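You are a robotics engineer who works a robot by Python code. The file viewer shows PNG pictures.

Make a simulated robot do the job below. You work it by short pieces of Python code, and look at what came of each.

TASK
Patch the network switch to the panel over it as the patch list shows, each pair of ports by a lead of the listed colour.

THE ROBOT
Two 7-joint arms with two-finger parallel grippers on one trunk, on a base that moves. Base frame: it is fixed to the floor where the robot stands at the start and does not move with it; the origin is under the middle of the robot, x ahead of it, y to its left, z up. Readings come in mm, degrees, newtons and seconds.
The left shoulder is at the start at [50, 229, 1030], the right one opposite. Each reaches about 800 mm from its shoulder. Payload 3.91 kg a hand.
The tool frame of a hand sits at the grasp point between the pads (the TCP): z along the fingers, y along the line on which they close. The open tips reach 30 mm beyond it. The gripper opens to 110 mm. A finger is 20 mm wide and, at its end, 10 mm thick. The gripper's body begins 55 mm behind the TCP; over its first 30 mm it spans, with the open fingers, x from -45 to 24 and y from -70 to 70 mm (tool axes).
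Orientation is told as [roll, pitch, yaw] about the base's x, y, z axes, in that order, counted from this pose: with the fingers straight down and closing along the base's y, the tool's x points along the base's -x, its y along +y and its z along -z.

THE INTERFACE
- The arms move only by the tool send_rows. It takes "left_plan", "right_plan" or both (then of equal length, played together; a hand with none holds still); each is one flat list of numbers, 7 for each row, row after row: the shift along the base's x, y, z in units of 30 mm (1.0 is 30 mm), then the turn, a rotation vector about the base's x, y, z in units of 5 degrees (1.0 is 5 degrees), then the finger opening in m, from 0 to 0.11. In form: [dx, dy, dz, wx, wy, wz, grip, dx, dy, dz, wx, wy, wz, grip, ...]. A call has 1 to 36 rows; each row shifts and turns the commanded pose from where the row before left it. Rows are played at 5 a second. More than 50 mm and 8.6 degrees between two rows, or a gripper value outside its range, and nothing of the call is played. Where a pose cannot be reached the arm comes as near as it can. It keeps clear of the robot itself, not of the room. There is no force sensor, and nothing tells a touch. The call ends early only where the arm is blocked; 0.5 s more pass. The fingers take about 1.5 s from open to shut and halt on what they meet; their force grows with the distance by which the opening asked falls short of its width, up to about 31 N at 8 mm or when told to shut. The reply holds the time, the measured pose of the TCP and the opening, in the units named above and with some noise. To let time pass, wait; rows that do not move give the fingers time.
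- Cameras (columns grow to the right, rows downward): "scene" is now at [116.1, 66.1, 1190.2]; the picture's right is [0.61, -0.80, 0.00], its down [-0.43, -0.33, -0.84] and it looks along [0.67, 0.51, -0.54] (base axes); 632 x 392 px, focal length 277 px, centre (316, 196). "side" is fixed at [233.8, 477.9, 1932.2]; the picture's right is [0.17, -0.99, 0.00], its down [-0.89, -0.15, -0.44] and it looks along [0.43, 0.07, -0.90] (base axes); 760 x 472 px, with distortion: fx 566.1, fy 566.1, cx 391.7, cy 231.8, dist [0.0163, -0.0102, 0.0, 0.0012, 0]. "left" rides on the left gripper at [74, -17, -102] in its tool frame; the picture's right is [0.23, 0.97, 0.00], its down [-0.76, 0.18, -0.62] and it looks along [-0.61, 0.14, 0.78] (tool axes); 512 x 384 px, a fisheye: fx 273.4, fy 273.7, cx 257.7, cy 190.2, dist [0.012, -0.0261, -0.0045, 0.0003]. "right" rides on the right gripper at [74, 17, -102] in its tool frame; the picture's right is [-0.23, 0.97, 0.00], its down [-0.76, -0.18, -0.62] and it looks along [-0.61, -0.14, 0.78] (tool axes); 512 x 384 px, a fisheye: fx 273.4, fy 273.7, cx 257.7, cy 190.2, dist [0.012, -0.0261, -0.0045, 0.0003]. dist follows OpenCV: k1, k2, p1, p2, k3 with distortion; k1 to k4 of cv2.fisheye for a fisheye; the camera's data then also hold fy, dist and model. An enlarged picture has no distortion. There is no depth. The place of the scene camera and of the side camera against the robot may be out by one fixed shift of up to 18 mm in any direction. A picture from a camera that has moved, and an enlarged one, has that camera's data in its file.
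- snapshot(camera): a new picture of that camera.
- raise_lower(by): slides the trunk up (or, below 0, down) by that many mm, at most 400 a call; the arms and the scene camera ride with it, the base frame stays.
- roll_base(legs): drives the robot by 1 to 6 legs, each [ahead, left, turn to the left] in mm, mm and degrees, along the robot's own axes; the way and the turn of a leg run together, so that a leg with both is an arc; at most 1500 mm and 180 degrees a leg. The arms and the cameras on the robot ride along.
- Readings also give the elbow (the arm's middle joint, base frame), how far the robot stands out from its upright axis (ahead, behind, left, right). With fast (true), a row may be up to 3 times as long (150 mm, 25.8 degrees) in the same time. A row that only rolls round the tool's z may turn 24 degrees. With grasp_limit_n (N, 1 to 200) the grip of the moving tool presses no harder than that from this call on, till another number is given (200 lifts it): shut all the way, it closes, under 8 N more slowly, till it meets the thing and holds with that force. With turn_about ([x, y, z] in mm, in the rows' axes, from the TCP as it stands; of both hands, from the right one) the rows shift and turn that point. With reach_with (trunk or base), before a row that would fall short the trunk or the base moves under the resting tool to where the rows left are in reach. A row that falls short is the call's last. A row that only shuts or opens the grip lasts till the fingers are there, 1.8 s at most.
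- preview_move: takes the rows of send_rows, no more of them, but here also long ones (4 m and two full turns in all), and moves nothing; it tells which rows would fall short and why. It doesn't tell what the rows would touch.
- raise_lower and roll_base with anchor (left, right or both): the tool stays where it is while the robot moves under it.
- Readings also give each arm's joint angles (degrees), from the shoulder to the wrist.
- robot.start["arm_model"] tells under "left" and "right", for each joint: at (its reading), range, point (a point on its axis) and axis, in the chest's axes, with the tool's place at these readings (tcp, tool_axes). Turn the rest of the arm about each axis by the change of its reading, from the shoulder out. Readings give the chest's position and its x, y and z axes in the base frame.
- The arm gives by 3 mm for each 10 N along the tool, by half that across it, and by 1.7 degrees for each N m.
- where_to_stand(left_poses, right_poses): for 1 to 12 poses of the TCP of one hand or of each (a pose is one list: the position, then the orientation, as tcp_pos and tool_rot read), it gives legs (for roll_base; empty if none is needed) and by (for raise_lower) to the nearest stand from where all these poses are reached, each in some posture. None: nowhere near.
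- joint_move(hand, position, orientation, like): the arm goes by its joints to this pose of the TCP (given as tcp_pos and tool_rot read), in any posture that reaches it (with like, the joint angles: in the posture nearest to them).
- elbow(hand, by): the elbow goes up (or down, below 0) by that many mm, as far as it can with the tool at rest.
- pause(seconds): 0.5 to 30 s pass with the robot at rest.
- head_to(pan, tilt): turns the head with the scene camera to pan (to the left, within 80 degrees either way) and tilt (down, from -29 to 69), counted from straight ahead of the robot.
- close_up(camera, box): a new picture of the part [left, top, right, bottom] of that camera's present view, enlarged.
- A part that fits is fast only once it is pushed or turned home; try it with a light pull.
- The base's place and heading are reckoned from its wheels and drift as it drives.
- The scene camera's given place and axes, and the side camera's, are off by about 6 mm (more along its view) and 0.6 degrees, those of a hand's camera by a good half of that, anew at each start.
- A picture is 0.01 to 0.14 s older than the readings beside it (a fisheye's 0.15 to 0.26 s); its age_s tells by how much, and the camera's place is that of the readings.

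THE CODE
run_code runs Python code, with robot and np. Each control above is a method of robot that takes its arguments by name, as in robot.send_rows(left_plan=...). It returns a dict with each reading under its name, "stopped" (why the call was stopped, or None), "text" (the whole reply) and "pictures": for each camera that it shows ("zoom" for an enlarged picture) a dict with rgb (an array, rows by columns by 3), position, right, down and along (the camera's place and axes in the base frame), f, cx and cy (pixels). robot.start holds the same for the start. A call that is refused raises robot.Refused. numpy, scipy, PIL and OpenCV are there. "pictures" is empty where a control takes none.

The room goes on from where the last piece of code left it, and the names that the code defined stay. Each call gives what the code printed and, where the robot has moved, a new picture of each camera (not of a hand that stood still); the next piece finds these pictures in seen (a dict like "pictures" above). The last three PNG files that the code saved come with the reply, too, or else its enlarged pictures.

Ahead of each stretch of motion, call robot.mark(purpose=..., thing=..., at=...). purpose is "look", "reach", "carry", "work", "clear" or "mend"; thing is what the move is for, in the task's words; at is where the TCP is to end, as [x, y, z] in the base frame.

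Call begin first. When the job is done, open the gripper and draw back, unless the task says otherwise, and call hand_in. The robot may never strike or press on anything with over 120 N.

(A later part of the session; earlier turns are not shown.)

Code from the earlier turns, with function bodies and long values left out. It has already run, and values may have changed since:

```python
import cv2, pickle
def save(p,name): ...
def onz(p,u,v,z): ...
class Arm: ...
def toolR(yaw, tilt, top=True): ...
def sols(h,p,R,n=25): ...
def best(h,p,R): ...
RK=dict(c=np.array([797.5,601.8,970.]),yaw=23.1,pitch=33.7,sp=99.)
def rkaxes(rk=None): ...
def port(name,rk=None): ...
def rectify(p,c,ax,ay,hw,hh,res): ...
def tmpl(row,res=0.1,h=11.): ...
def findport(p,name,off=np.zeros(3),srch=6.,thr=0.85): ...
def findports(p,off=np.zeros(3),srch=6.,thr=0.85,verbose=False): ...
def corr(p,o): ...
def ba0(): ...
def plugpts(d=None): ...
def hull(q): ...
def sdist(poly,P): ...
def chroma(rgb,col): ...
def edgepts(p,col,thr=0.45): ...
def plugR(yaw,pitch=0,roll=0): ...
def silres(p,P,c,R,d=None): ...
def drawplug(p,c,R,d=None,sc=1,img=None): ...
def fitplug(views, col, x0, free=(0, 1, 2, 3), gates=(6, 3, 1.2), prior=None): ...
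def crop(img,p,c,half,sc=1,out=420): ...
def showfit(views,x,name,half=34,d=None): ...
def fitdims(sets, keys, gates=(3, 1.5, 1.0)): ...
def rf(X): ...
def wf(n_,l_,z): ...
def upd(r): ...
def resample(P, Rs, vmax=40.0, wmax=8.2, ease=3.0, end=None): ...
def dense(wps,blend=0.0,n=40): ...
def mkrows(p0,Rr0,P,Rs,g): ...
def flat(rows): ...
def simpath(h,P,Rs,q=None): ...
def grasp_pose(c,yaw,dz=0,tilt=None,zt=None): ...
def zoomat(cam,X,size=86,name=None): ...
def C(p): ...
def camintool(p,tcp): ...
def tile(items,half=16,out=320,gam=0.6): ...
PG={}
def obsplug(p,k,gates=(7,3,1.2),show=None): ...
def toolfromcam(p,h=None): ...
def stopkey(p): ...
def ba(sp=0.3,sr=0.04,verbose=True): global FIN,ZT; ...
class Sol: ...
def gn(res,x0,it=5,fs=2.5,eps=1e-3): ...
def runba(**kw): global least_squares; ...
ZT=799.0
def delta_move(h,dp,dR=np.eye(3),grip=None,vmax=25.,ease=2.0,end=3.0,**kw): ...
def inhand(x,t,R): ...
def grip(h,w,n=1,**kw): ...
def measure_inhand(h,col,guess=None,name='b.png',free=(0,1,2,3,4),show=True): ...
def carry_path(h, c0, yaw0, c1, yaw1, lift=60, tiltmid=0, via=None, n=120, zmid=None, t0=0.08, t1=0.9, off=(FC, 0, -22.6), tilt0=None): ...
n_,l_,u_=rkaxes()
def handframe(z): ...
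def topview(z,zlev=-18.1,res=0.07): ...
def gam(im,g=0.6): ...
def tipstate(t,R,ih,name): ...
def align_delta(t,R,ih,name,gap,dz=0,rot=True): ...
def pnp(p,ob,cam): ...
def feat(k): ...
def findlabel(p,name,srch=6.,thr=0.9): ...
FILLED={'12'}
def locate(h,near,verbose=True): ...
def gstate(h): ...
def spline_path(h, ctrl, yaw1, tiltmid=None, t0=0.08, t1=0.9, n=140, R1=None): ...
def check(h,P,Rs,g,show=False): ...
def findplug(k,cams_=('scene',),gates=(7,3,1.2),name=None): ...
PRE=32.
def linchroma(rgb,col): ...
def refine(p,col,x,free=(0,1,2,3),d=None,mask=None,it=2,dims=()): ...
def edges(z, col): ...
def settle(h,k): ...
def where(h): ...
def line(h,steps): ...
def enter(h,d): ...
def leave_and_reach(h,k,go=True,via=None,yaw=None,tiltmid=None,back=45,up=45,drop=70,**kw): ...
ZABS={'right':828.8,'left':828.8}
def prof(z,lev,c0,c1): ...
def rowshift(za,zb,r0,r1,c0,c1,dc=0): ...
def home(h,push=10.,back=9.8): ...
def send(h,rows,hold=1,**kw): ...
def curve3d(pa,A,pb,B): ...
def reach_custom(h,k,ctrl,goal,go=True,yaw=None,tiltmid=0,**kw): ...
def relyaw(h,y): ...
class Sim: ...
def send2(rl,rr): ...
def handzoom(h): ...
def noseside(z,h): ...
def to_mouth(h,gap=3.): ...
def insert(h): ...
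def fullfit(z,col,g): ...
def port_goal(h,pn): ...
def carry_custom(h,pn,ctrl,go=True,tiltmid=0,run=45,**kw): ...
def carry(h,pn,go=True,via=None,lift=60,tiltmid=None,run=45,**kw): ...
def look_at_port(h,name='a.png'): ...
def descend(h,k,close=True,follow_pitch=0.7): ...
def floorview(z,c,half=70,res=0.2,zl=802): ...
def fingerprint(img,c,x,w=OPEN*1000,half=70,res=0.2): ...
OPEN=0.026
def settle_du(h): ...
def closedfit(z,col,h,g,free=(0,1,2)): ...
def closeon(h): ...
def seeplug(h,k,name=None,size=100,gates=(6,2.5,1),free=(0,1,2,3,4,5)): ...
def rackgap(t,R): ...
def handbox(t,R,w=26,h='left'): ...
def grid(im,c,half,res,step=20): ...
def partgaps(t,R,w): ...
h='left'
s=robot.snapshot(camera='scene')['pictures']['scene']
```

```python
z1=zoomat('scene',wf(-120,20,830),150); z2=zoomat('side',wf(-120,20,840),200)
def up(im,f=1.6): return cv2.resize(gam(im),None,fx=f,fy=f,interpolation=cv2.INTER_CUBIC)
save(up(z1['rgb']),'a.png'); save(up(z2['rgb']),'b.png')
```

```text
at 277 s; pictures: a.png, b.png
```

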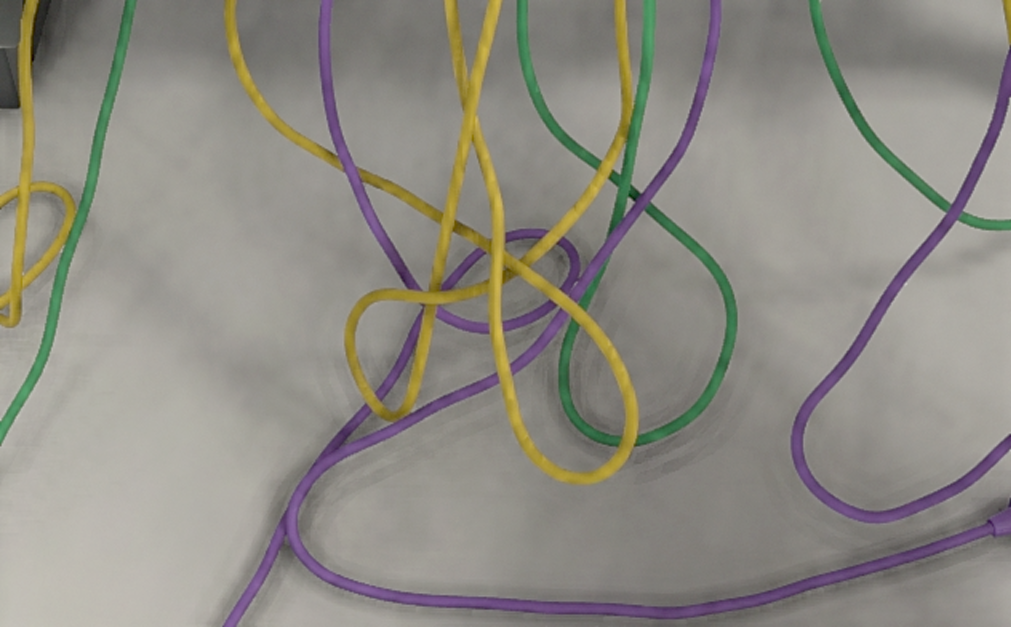

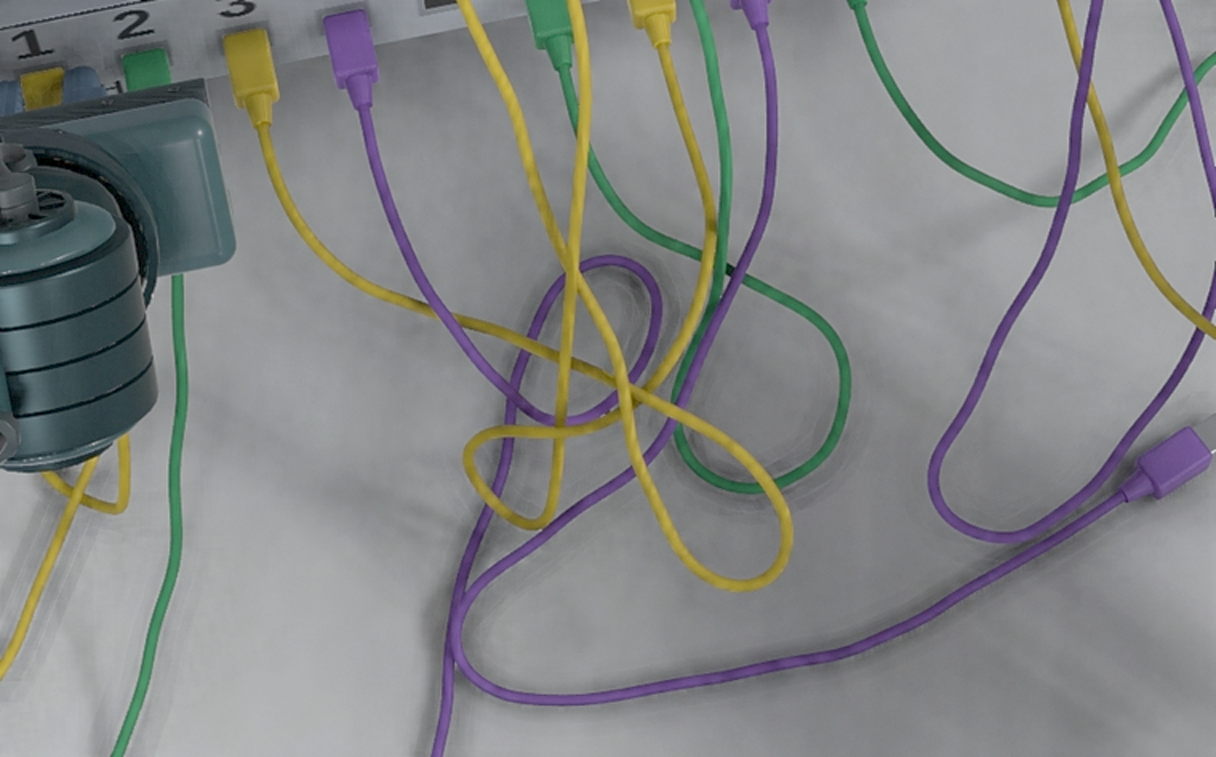

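```python
def ray(p,u,v):
    d=np.array(p['along'])+np.array(p['right'])*(u-p['cx'])/p['f']+np.array(p['down'])*(v-p['cy'])/p['f']; return np.array(p['position']),d/np.linalg.norm(d)
def tri(pa,a,pb,b,f=1.6):
    A=np.zeros((3,3));B=np.zeros(3); rs=[ray(C(pa),a[0]/f,a[1]/f),ray(C(pb),b[0]/f,b[1]/f)]
    for o,d in rs: M=np.eye(3)-np.outer(d,d); A+=M; B+=M@o
    X=np.linalg.solve(A,B); return X,np.linalg.norm(np.cross(X-rs[0][0],rs[0][1]))
pts=[]
for a,b in [((395,415),(540,525)),((350,340),(470,465)),((585,480),(740,585)),((470,110),(572,265)),((497,300),(627,420)),((292,520),(457,650)),((540,232),(610,260))]:
    X,e=tri(z1,a,z2,b); pts.append(X); print(rf(X).round(),round(e,1))
h='left'; x=PG['P1b']; c0,y0=gstate(h); goal=np.r_[x[:2],ZT+6.6+PRE]
via=wf(-170,190,960); a=c0-n_*45+u_*45; b=goal+u_*70
P,Rs=resample(*spline_path(h,[a,via,b,goal],relyaw(h,x[3]),None,t0=0.12,t1=0.92),end=5)
for X in pts[:5]:
    print([int(np.linalg.norm(handbox(p,R)-X,axis=1).min()) for p,R in list(zip(P,Rs))[::2]+[(P[-1]-u_*32,Rs[-1])]])
```

```text
[-163.   55.  829.] 1.0
[-139.   73.  838.] 0.3
[-208.   -5.  860.] 1.9
[-116.   31.  929.] 0.3
[-151.   21.  878.] 0.4
[-192.   90.  807.] 0.2
[-60.   9. 805.] 0.5
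[145, 155, 158, 166, 166, 160, 154, 148, 145, 134, 114, 94, 76, 66, 43]
[122, 137, 143, 146, 142, 139, 136, 135, 137, 125, 109, 96, 82, 71, 45]
[186, 181, 174, 175, 181, 184, 177, 162, 140, 115, 89, 69, 56, 49, 42]
[100, 103, 91, 88, 90, 94, 95, 93, 91, 87, 71, 55, 37, 28, 6]
[133, 136, 130, 132, 138, 142, 142, 136, 123, 109, 94, 75, 54, 41, 19]
at 277 s; pictures: none, as the robot has not moved
```

```python
h='left'
ZABS['left']=827.3
if leave_and_reach(h,'P1b',via=via): print(descend(h,'P1b'))
```

```text
rows 27 end q [  72   13 -108   65  108 -100   34] err 0.0 margin 10 step 10 every row is in reach
t=277.2 left tcp(n,l,z) [-33.66 188.16 931.3 ] meas-cmd [-0.64  0.93  0.95] [ 0.04 -0.26 -0.15] w 26.1 q [  92   31 -124   88   36  -43  -87] chest z 1230.7 
t=282.9 left tcp(n,l,z) [-274.76  121.41  861.5 ] meas-cmd [-0.71  0.61  1.3 ] [ 0.14  0.01 -0.04] w 26.1 q [  74   13 -111   66  111  -99   34] chest z 1230.9 
  see P1b z 801.27 tool z cam/meas/cmd 860.4 861.5 860.2 in hand [ 17.92   0.05 -59.13   0.15  -0.65   0.05] rms 0.04 187
  dz by sight -36.4, by command -32.9
t=284.2 left tcp(n,l,z) [-273.82  120.8   828.  ] meas-cmd [-0.49  0.11  1.4 ] [0.1  0.13 0.05] w 26.0 q [  70   10 -111   59  109  -98   30] chest z 1231.0 
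  see P1b z 805.22 tool z cam/meas/cmd 828.5 828.0 826.6 in hand [ 19.06  -0.89 -23.27   0.29  -0.83  -0.47] rms 0.05 188
t=285.0 left tcp(n,l,z) [-272.49  120.35  827.6 ] meas-cmd [ 0.84 -0.33  1.  ] [0.09 0.23 0.15] w 13.9 q [  70   10 -111   58  109  -98   30] chest z 1230.9 
  edges open [30.55 -0.55 14.68] closed [31.75  0.24 14.82] sank 1.43/3.17 closed fit -21.47 -> u -21.93 pitch -0.4
True
at 285 s; pictures: scene, left, side, a.png
```

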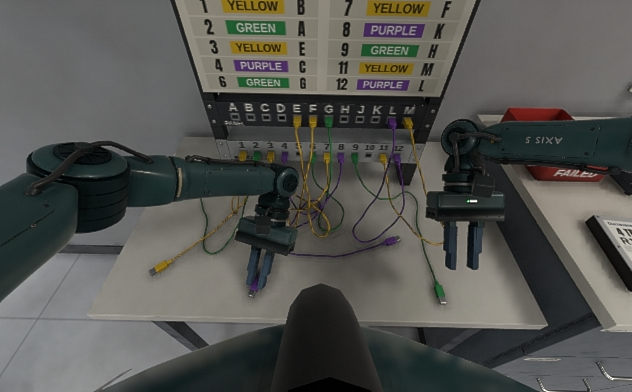

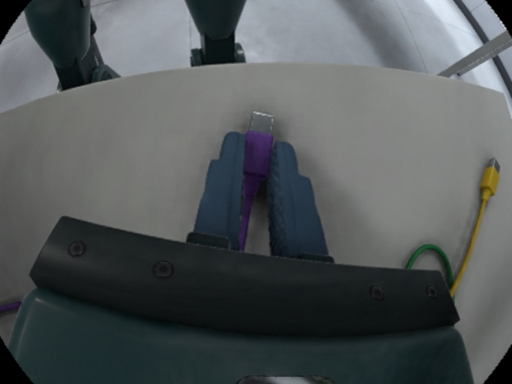

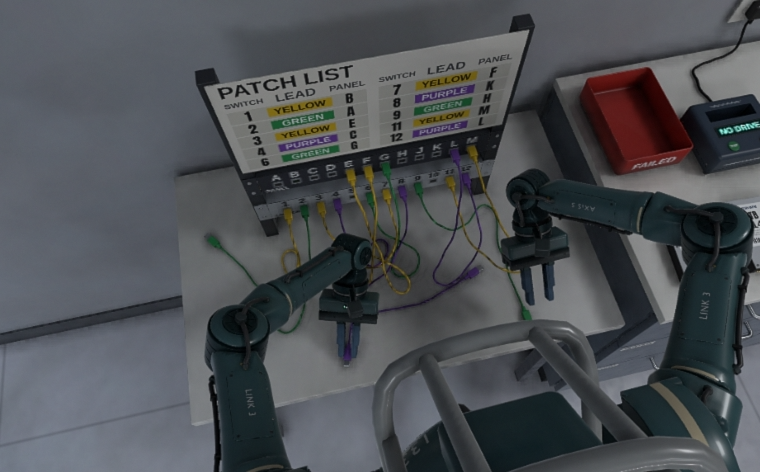

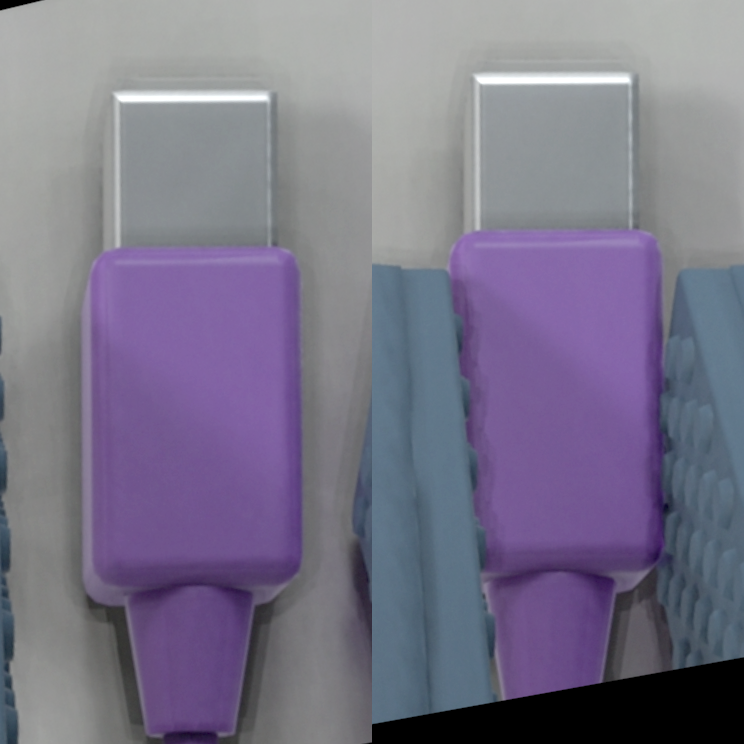

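```python
h='left'
c0,y0=gstate(h)
ctrl=[c0+u_*90+l_*25, wf(-225,180,1020)]
if carry_custom(h,'C',ctrl,go=False,tiltmid=-20): carry_custom(h,'C',ctrl,tiltmid=-20)
```

```text
rows 27 end q [  92   31 -105   98   43  -64  -96] err 0.0 margin 10 step 8 every row is in reach
[[-291, 128, 810], [-290, 133, 829], [-287, 139, 853], [-284, 144, 872], [-279, 148, 889], [-274, 152, 904], [-268, 154, 919], [-260, 157, 932], [-253, 158, 944], [-244, 159, 956], [-234, 160, 966], [-223, 159, 975], [-212, 158, 984], [-199, 156, 991], [-186, 154, 997], [-173, 150, 1001], [-160, 147, 1005], [-147, 143, 1008], [-133, 139, 1010], [-120, 135, 1011], [-107, 131, 1012], [-93, 127, 1012], [-81, 125, 1012], [-72, 123, 1011], [-56, 120, 1010], [-45, 119, 1009], [-41, 119, 1009]]
  rows 27 end q [  92   31 -105   98   43  -64  -96] err 0.0 margin 10 step 8 every row is in reach
t=290.7 left tcp(n,l,z) [ -59.4   118.93 1031.1 ] meas-cmd [-0.27 -0.07 -0.01] [0.12 0.07 0.02] w 13.9 q [ 104   26 -121   99   48  -56  -87] chest z 1228.5 
  marks #1 #2 #4 #5 #A #B #C #E #F #G #H 5 A B rms 0.04 corr [-1.08  1.82 -0.11  0.15  0.16  0.02] tip sd [0.03 0.02 0.04]
  edges [31.59  0.37 14.76] nose side 0.48 ih [ 19.6    0.3  -21.93   1.14  -0.42   0.  ] tip [-18.73   0.59   0.91] [1.14 0.2  0.15] true-cmd [-3.34 -0.25  0.05]
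at 291 s; pictures: scene, left, side, a.png
```

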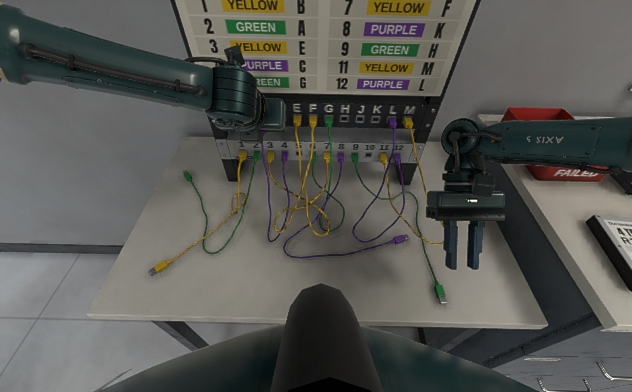

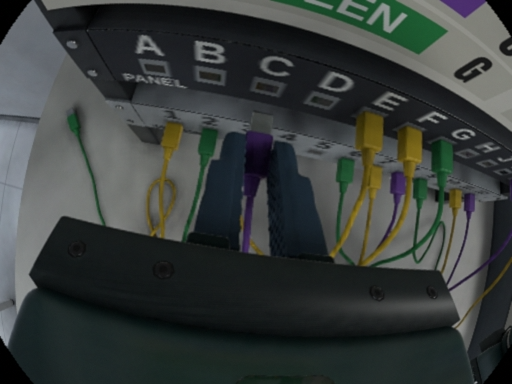

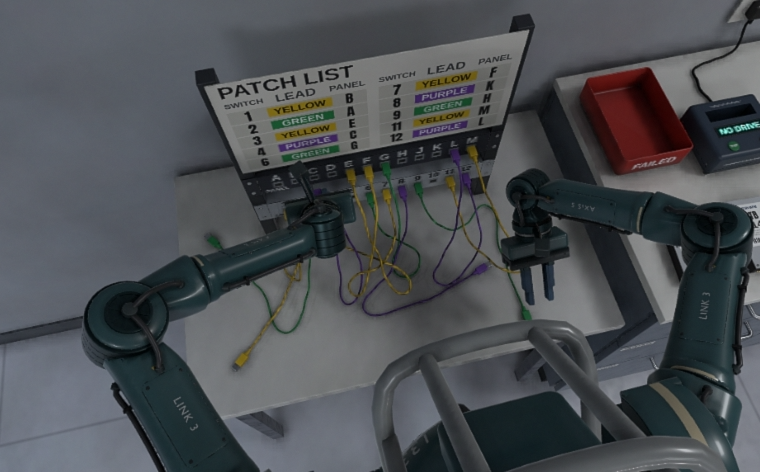

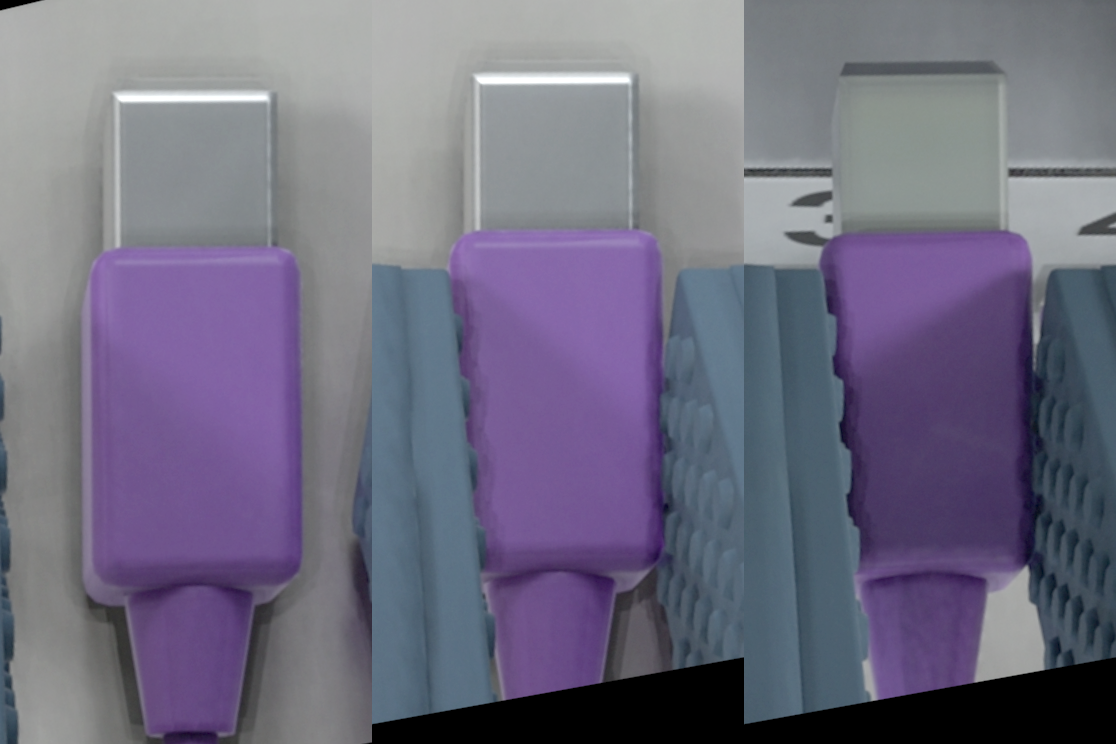

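```python
print(insert('left'), FILLED)
```

```text
t=292.0 left tcp(n,l,z) [ -45.62  118.69 1030.8 ] meas-cmd [ 0.34 -0.55  0.08] [-0.12 -0.24 -0.14] w 13.9 q [ 104   26 -121   96   49  -53  -90] chest z 1228.5 
   tip [-2.99 -0.8   0.53] ang [-0.05 -0.11 -0.28] slip -0.02 marks 7
t=293.4 left tcp(n,l,z) [ -37.7   119.49 1030.7 ] meas-cmd [-3.72 -0.55  0.36] [-0.23  0.04 -0.14] w 13.9 q [ 104   25 -121   93   51  -51  -92] chest z 1229.2 
   tip [ 5.86  0.2  -0.04] ang [-0.11 -0.03 -0.32] slip -0.04 marks 10
t=295.5 left tcp(n,l,z) [ -31.05  120.61 1031.5 ] meas-cmd [2.72 0.57 1.16] [ 0.05 -0.28  0.1 ] w 13.9 q [ 103   25 -120   92   50  -51  -92] chest z 1228.3 
   tip [11.92  0.03 -0.01] ang [-0.01  0.1  -0.26] slip -0.07 marks 8
  SEATED C depth 11.86
True {'1', 'L', '7', 'C', 'G', 'M', '3', '4', '9', '8', '12', 'E', '6', '11', 'F', '2'}
at 296 s; pictures: scene, left, side, a.png
```

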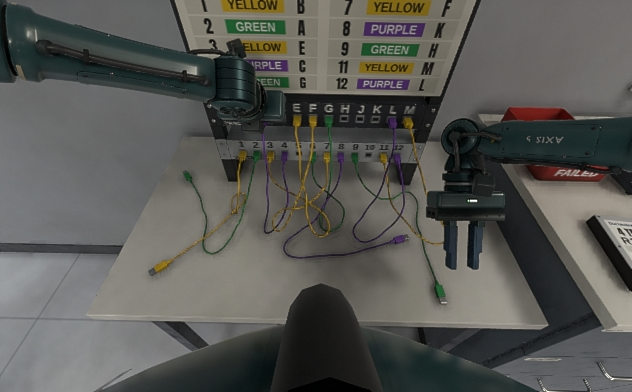

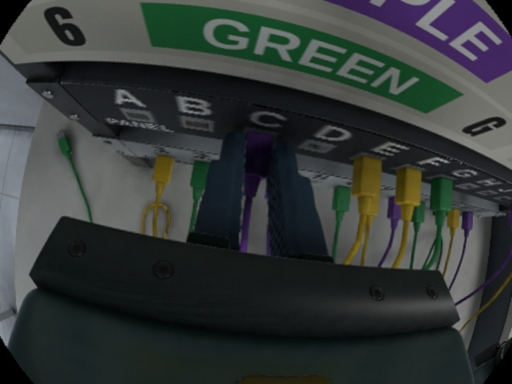

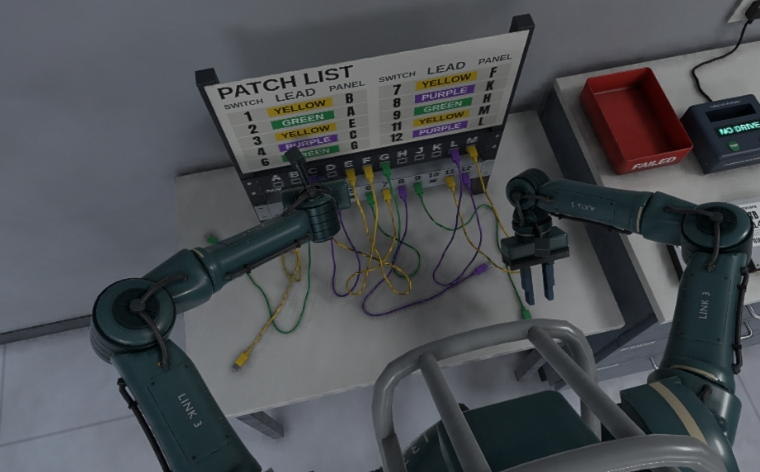

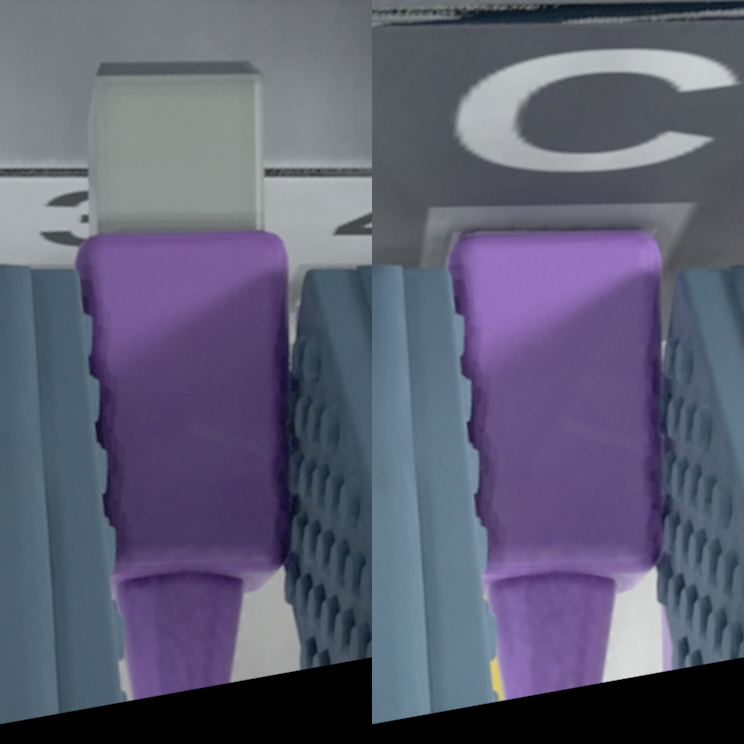

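```python
h='left'; k='Y1a'
PG[k]=findplug(k,cams_=('scene','side'),gates=(12,5,1.2))
via=wf(-170,240,1020)
if leave_and_reach(h,k,go=False,via=via) and leave_and_reach(h,k,via=via): print(descend(h,k))
```

```text
Y1a n,l [-255.08  331.21] yaw 132.5 moved [-0.03  0.05] rms 0.18 [168, 157]
  rows 24 end q [  78   32 -116   75   86 -101   -1] err 0.0 margin 10 step 8 every row is in reach
[[-20, 120, 1012], [-35, 123, 1023], [-55, 132, 1032], [-69, 141, 1035], [-82, 151, 1035], [-95, 163, 1033], [-108, 175, 1030], [-121, 187, 1025], [-134, 201, 1019], [-148, 215, 1011], [-161, 230, 1002], [-175, 245, 991], [-188, 259, 980], [-200, 272, 968], [-210, 283, 956], [-220, 294, 943], [-229, 303, 929], [-237, 312, 915], [-244, 319, 899], [-249, 324, 883], [-252, 328, 871], [-254, 330, 853], [-255, 331, 841], [-255, 331, 838]]
  rows 24 end q [  78   32 -116   75   86 -101   -1] err 0.0 margin 10 step 8 every row is in reach
t=296.1 left tcp(n,l,z) [ -32.93  121.29 1030.2 ] meas-cmd [ 0.84  1.25 -0.14] [-0.16  0.07  0.13] w 25.8 q [ 103   25 -120   92   51  -51  -92] chest z 1230.4 
t=301.2 left tcp(n,l,z) [-242.51  317.25  860.7 ] meas-cmd [ 0.21 -0.47  0.5 ] [-0.02  0.12  0.03] w 25.8 q [  82   29 -124   75   92  -97   -1] chest z 1228.4 
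  see Y1a z 801.05 tool z cam/meas/cmd 859.7 860.7 860.2 in hand [ 18.01  -0.91 -58.68   0.04  -1.32  -0.53] rms 0.03 184
  dz by sight -36.0, by command -32.9
t=302.5 left tcp(n,l,z) [-241.81  318.91  828.4 ] meas-cmd [-0.04  1.15  1.71] [ 0.03 -0.08 -0.09] w 25.7 q [  78   27 -125   70   91  -93   -2] chest z 1228.4 
  see Y1a z 805.33 tool z cam/meas/cmd 828.3 828.4 826.7 in hand [ 18.48   0.7  -22.94  -0.04  -1.26  -0.21] rms 0.04 185
t=303.3 left tcp(n,l,z) [-241.93  316.03  829.1 ] meas-cmd [-0.16 -1.72  2.41] [-0.06  0.07  0.05] w 14.1 q [  78   27 -125   70   92  -93   -3] chest z 1228.3 
  edges open [30.09  0.9  14.64] closed [30.95  0.25 14.72] sank 1.08/2.27 closed fit -21.77 -> u -21.97 pitch -0.6
True
at 303 s; pictures: scene, left, side, a.png
```

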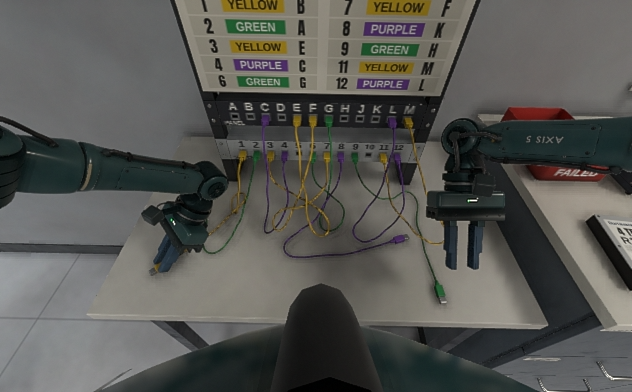

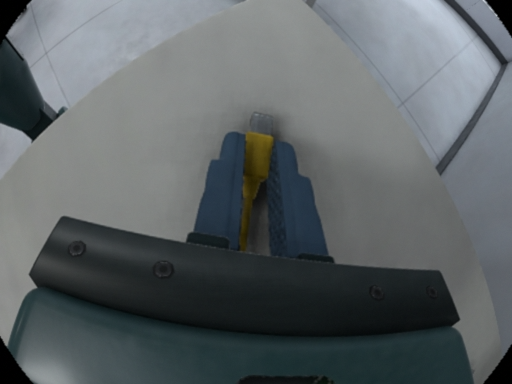

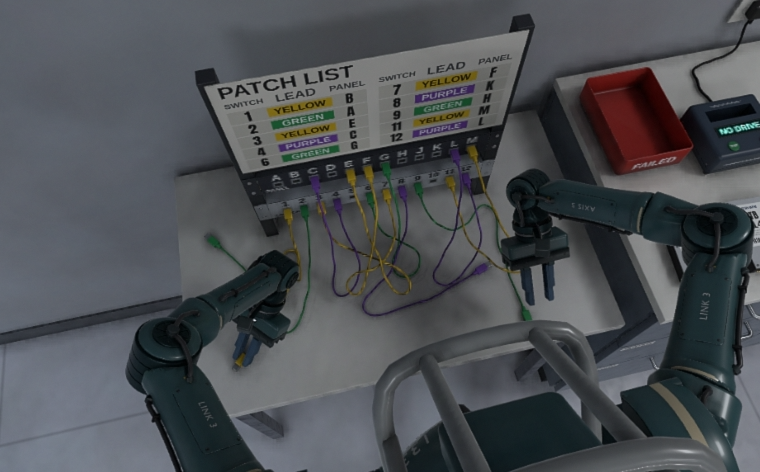

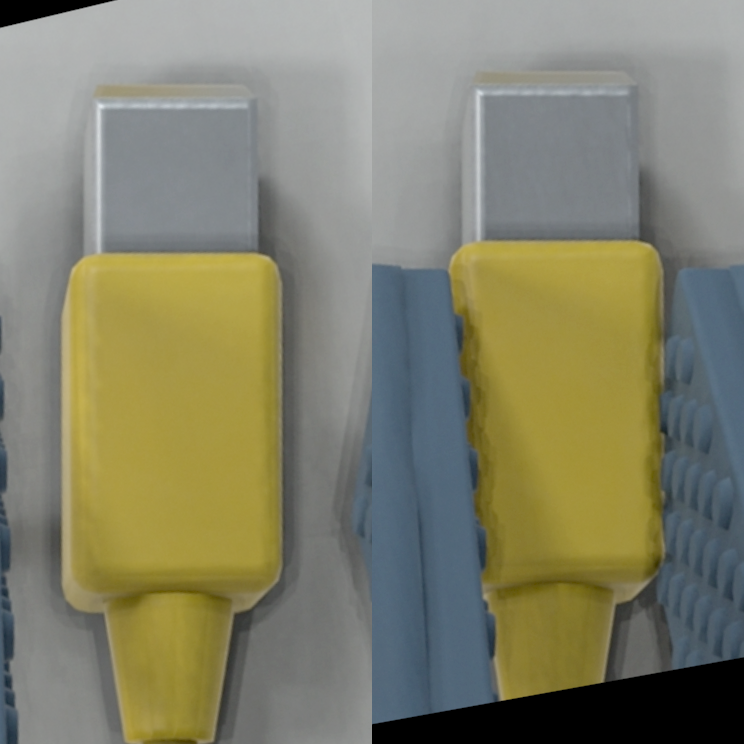

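```python
h='left'
via=wf(-200,235,1020)
if carry(h,'B',go=False,via=via,lift=100,tiltmid=-18): carry(h,'B',via=via,lift=100,tiltmid=-18)
```

```text
rows 23 end q [  90   37 -102  101   42  -63 -101] err 0.0 margin 13 step 7 every row is in reach
[[-254, 331, 811], [-253, 330, 830], [-251, 326, 858], [-247, 320, 882], [-242, 312, 903], [-236, 303, 921], [-229, 293, 937], [-221, 282, 952], [-212, 270, 965], [-202, 257, 976], [-190, 244, 986], [-177, 231, 994], [-164, 218, 1000], [-150, 206, 1005], [-137, 195, 1008], [-123, 185, 1010], [-109, 176, 1012], [-95, 168, 1012], [-81, 162, 1012], [-71, 158, 1011], [-56, 155, 1010], [-44, 153, 1009], [-40, 153, 1009]]
  rows 23 end q [  90   37 -102  101   42  -63 -101] err 0.0 margin 13 step 7 every row is in reach
t=308.2 left tcp(n,l,z) [ -57.77  152.07 1033.4 ] meas-cmd [ 0.85 -0.93  2.32] [-0.01  0.03  0.08] w 14.1 q [ 107   31 -124  101   48  -52  -88] chest z 1228.8 
  marks #1 #A #B #C #D #E #F #G rms 0.03 corr [ 0.51 -0.46  0.15  0.18  0.18  0.11] tip sd [0.03 0.02 0.04]
  edges [30.82  0.29 14.59] nose side 0.29 ih [ 18.84   0.3  -21.97   0.7   -0.63   0.  ] tip [-15.79   0.12   1.51] [ 0.68  0.21 -0.  ] true-cmd [-0.23 -0.47  0.65]
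at 309 s; pictures: scene, left, side, a.png
```

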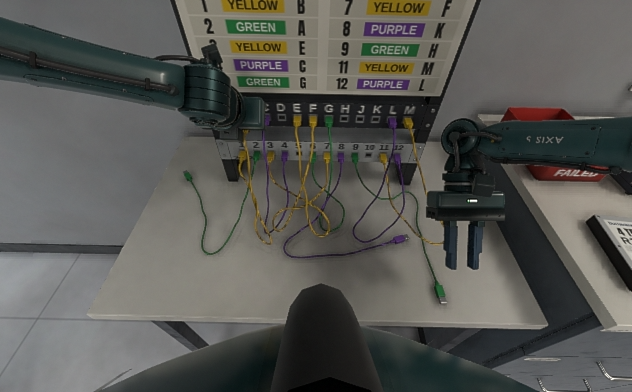

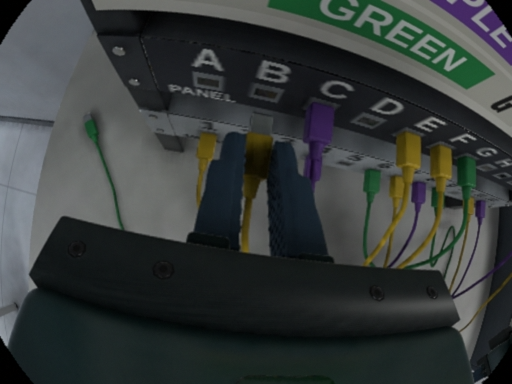

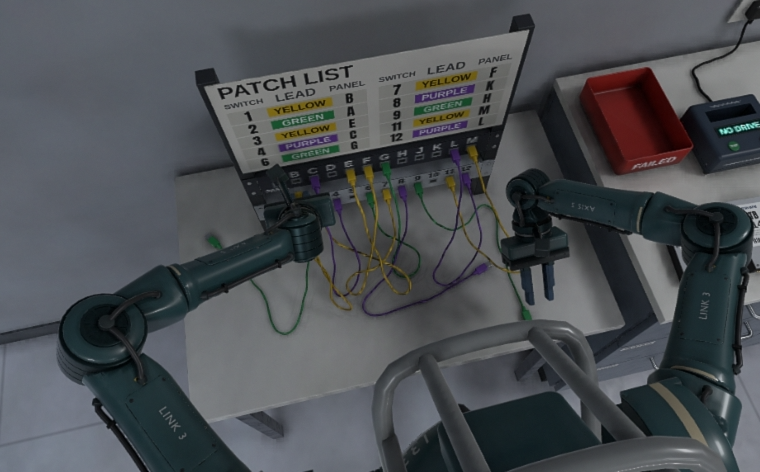

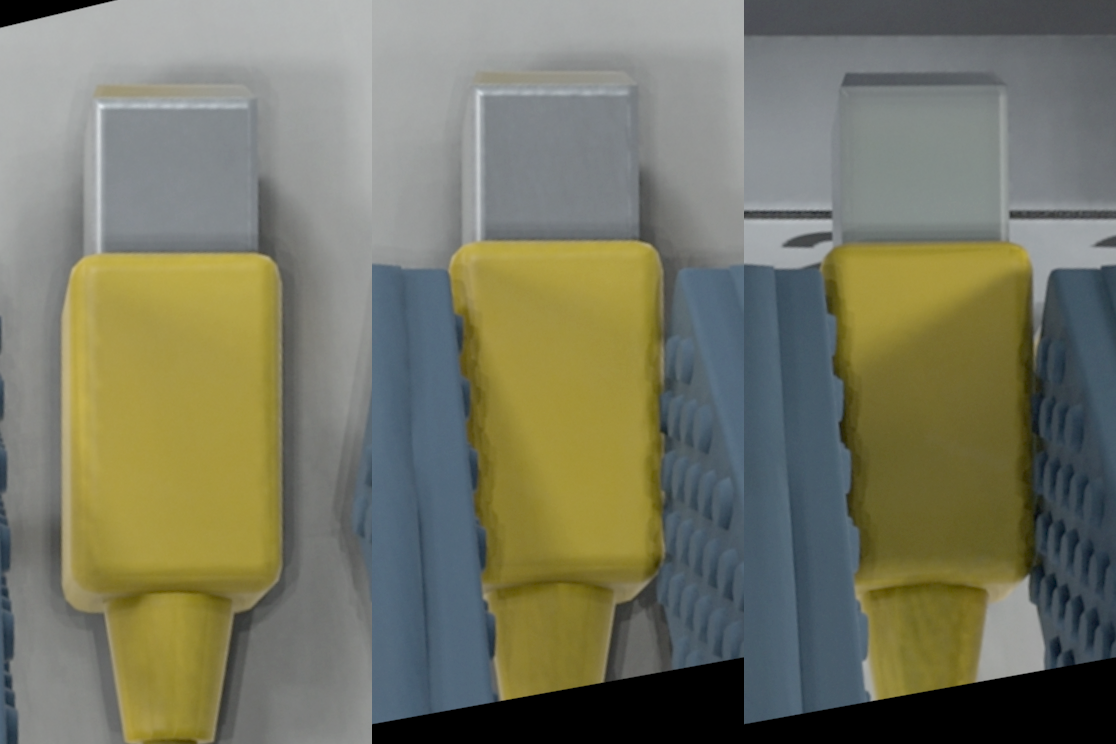

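```python
print(insert('left'), FILLED)
```

```text
t=310.2 left tcp(n,l,z) [ -46.83  154.65 1031.6 ] meas-cmd [-1.08  1.43  1.26] [ 0.07 -0.17  0.16] w 14.1 q [ 106   30 -124   98   49  -50  -90] chest z 1228.8 
   tip [-3.89  0.34  0.7 ] ang [0.17 0.2  0.02] slip -0.00 marks 7
t=311.5 left tcp(n,l,z) [ -37.44  152.99 1030.  ] meas-cmd [-4.57  0.12  0.21] [0.02 0.14 0.33] w 14.1 q [ 106   29 -124   94   51  -49  -92] chest z 1229.1 
   tip [ 6.14  0.01 -0.22] ang [ 0.23 -0.04  0.  ] slip -0.02 marks 7
t=313.7 left tcp(n,l,z) [ -31.12  154.36 1032.6 ] meas-cmd [1.54 1.49 2.81] [ 0.17 -0.23  0.43] w 14.1 q [ 106   29 -124   94   50  -48  -92] chest z 1229.2 
   tip [11.86 -0.   -0.01] ang [ 0.24 -0.01  0.1 ] slip -0.06 marks 6
  SEATED B depth 11.81
True {'1', 'L', '7', 'C', 'G', 'M', '3', '4', '9', '8', '12', 'B', 'E', '6', '11', 'F', '2'}
at 314 s; pictures: scene, left, side, a.png
```

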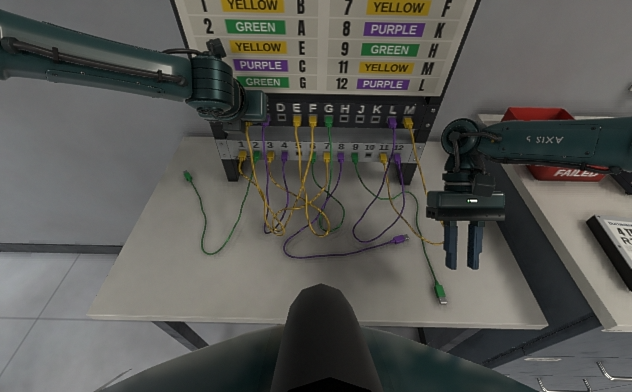

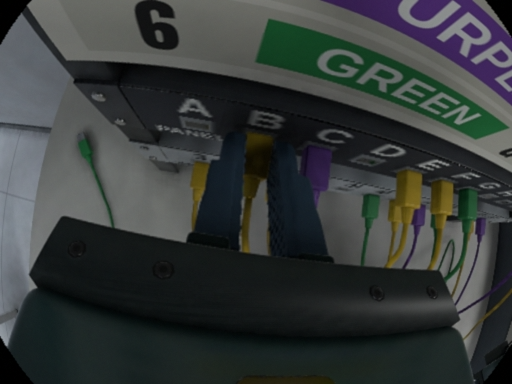

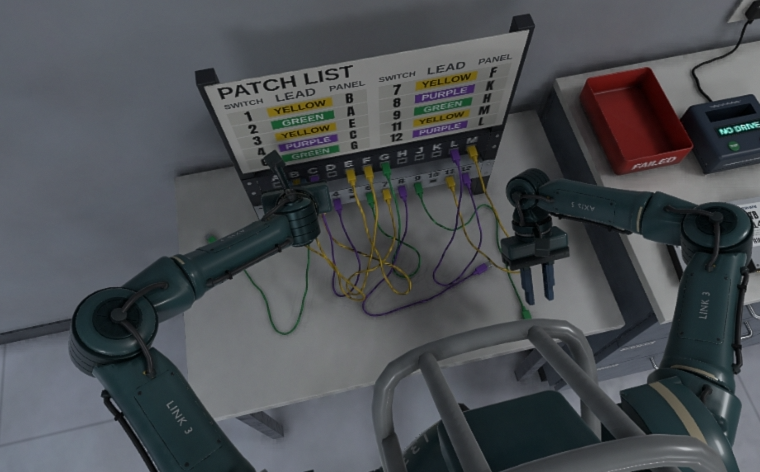

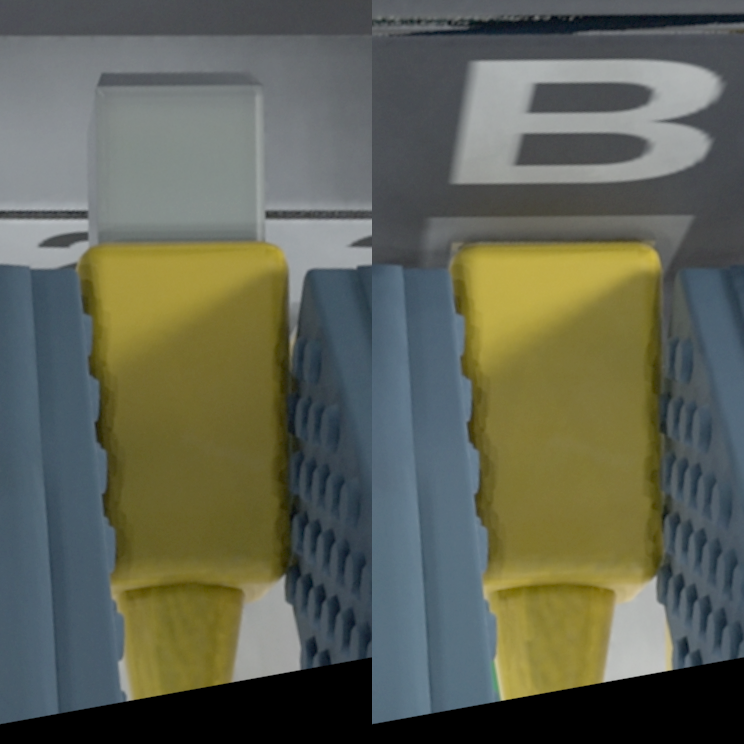

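```python
h='left'; k='G1a'
PG[k]=findplug(k,cams_=('scene',),gates=(12,5,1.2))
x=PG[k]; c0,y0=gstate(h); goal=np.r_[x[:2],ZT+6.6+PRE]
ctrl=[c0-n_*45+u_*45, wf(-85,290,1030), wf(-25,372,905)]
P,Rs=resample(*spline_path(h,[*ctrl,goal],relyaw(h,x[3]),0,t0=0.15,t1=0.9),end=5)
print([round(rackgap(p,R)) for p,R in zip(P,Rs)]); rows,ok=check(h,P,Rs,OPEN,show=True)
print(partgaps(*grasp_pose(x[:3],x[3]),26))
```

```text
G1a n,l [ 14.93 362.24] yaw 37.9 moved [-0.39 -0.71] rms 0.29 [104]
[8, 22, 41, 51, 51, 48, 56, 53, 43, 38, 32, 26, 22, 21]
  rows 14 end q [ 67  32 -95  60  30 -57 -87] err 0.0 margin 27 step 9 every row is in reach
[[-19, 153, 1012], [-32, 157, 1024], [-52, 177, 1036], [-64, 214, 1033], [-66, 250, 1019], [-62, 283, 1000], [-55, 311, 975], [-43, 334, 948], [-29, 351, 918], [-14, 360, 889], [-2, 363, 867], [7, 363, 850], [13, 363, 841], [15, 362, 838]]
[20.6 53.  79.7 70.8 23.7]
at 314 s; pictures: scene, side, 1389_zoom.png
```

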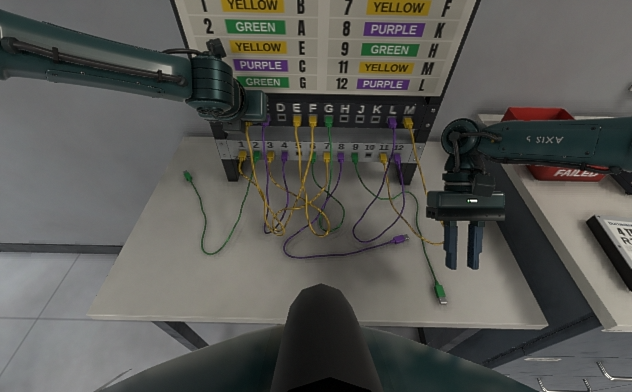

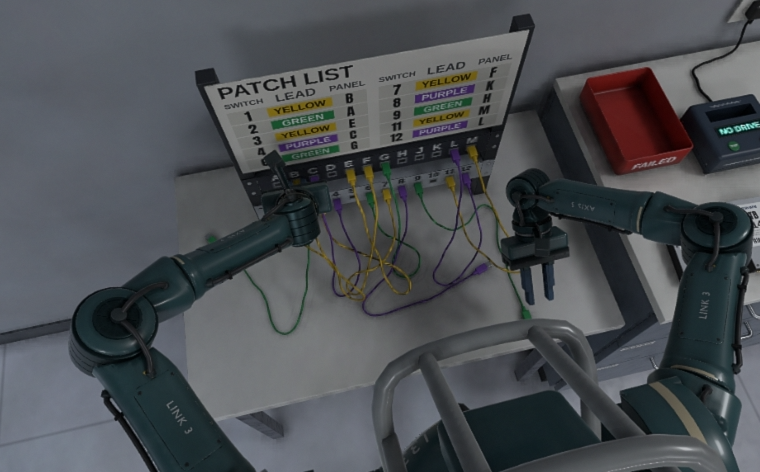

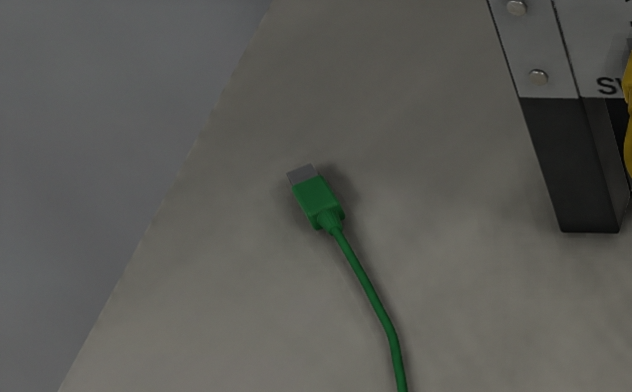

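```python
ctrl=[c0-n_*50+u_*55, wf(-90,275,1045), wf(-25,375,905)]
P,Rs=resample(*spline_path(h,[*ctrl,goal],relyaw(h,x[3]),0,t0=0.15,t1=0.9),end=5)
gaps=[round(rackgap(p,R)) for p,R in zip(P,Rs)]; print(gaps)
if min(gaps[1:])>15 and reach_custom(h,k,ctrl,goal,tiltmid=0,t0=0.15,t1=0.9): print(descend(h,k))
```

```text
[8, 22, 43, 55, 55, 49, 55, 54, 43, 39, 33, 27, 22, 21]
  rows 14 end q [ 67  32 -95  60  31 -57 -87] err 0.0 margin 27 step 9 every row is in reach
t=314.3 left tcp(n,l,z) [ -32.51  153.1  1029.9 ] meas-cmd [0.15 0.23 0.11] [0.02 0.14 0.33] w 25.8 q [ 106   29 -124   94   51  -48  -92] chest z 1229.4 
t=317.6 left tcp(n,l,z) [  1.26 351.01 862.7 ] meas-cmd [0.76 0.02 2.5 ] [-0.26  0.15  0.07] w 25.8 q [  79   29 -120   59   44  -50  -77] chest z 1231.1 
  see G1a z 804.90 tool z cam/meas/cmd 861.3 862.7 860.2 in hand [ 18.94   0.3  -56.3   -0.6    0.32   0.09] rms 0.04 187
  dz by sight -33.7, by command -32.9
t=318.9 left tcp(n,l,z) [  0.54 351.64 829.  ] meas-cmd [0.34 0.2  1.85] [-0.15 -0.24  0.21] w 25.8 q [  75   26 -122   53   42  -46  -74] chest z 1230.2 
  see G1a z 804.20 tool z cam/meas/cmd 826.9 829.0 827.1 in hand [ 18.7   -0.02 -22.77  -0.1   -0.16   0.46] rms 0.04 188
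t=319.7 left tcp(n,l,z) [  0.46 351.45 829.  ] meas-cmd [0.27 0.02 1.85] [-0.15 -0.24  0.21] w 13.9 q [  75   26 -122   53   42  -46  -74] chest z 1230.2 
  edges open [30.33  0.14 14.76] closed [30.5   0.16 14.71] sank 0.94/0.45 closed fit -22.62 -> u -22.55 pitch -0.1
True
at 320 s; pictures: scene, left, side, a.png
```

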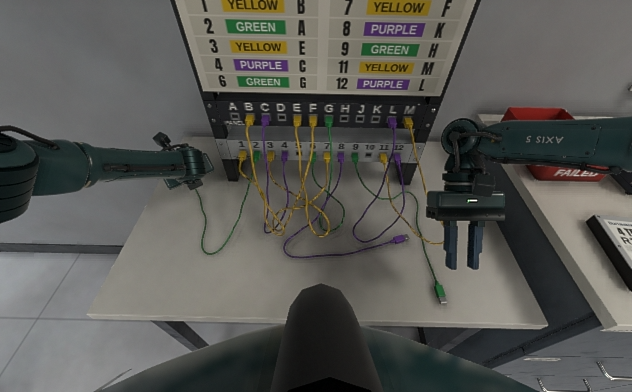

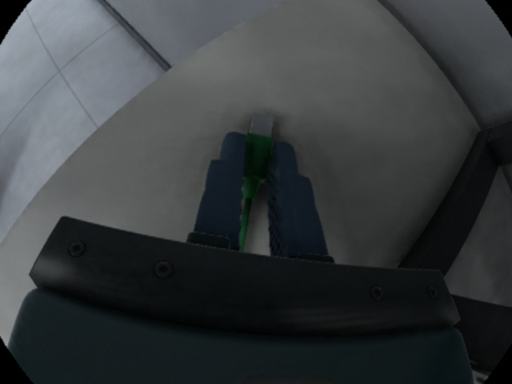

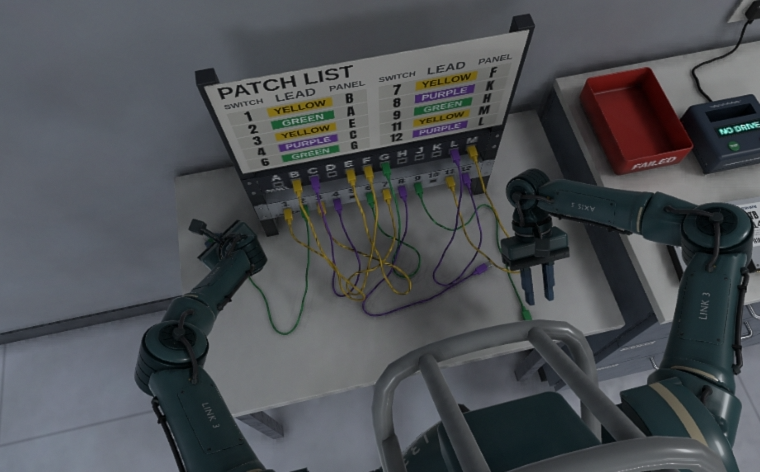

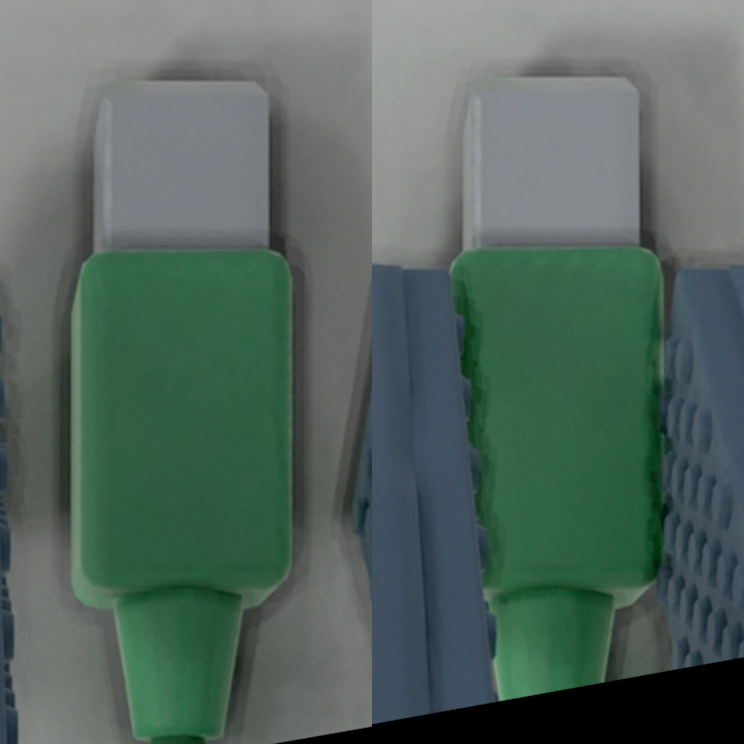

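```python
h='left'
c0,y0=gstate(h)
ctrl=[c0-n_*35+u_*65+l_*3, wf(-105,300,1005)]
goal,R1=port_goal(h,'A'); b=goal-n_*45+u_*5
P,Rs=resample(*spline_path(h,[*ctrl,b,goal],0,0,R1=R1),end=5)
gaps=[round(rackgap(p,R)) for p,R in zip(P,Rs)]; print(gaps)
if min(gaps)>15: carry_custom(h,'A',ctrl)
```

```text
[24, 29, 37, 45, 60, 66, 65, 71, 71, 60, 45, 34, 30]
  rows 13 end q [  84   43  -94  102   42  -63 -108] err 0.0 margin 30 step 11 every row is in reach
t=322.6 left tcp(n,l,z) [ -58.92  187.9  1034.  ] meas-cmd [-0.29  0.9   2.16] [-0.03  0.07  0.18] w 13.9 q [ 104   38 -120  102   47  -52  -95] chest z 1229.2 
  marks #6 #A #B #C #D #E #F rms 0.02 corr [-0.95 -0.76  0.65  0.26  0.15  0.01] tip sd [0.08 0.05 0.1 ]
  edges [30.45  0.24 14.51] nose side 0.30 ih [ 18.74   0.3  -22.55   0.71  -0.08   0.  ] tip [-16.67   0.8    1.26] [ 0.73  0.11 -0.06] true-cmd [-0.75  0.21  0.47]
at 323 s; pictures: scene, left, side, a.png
```

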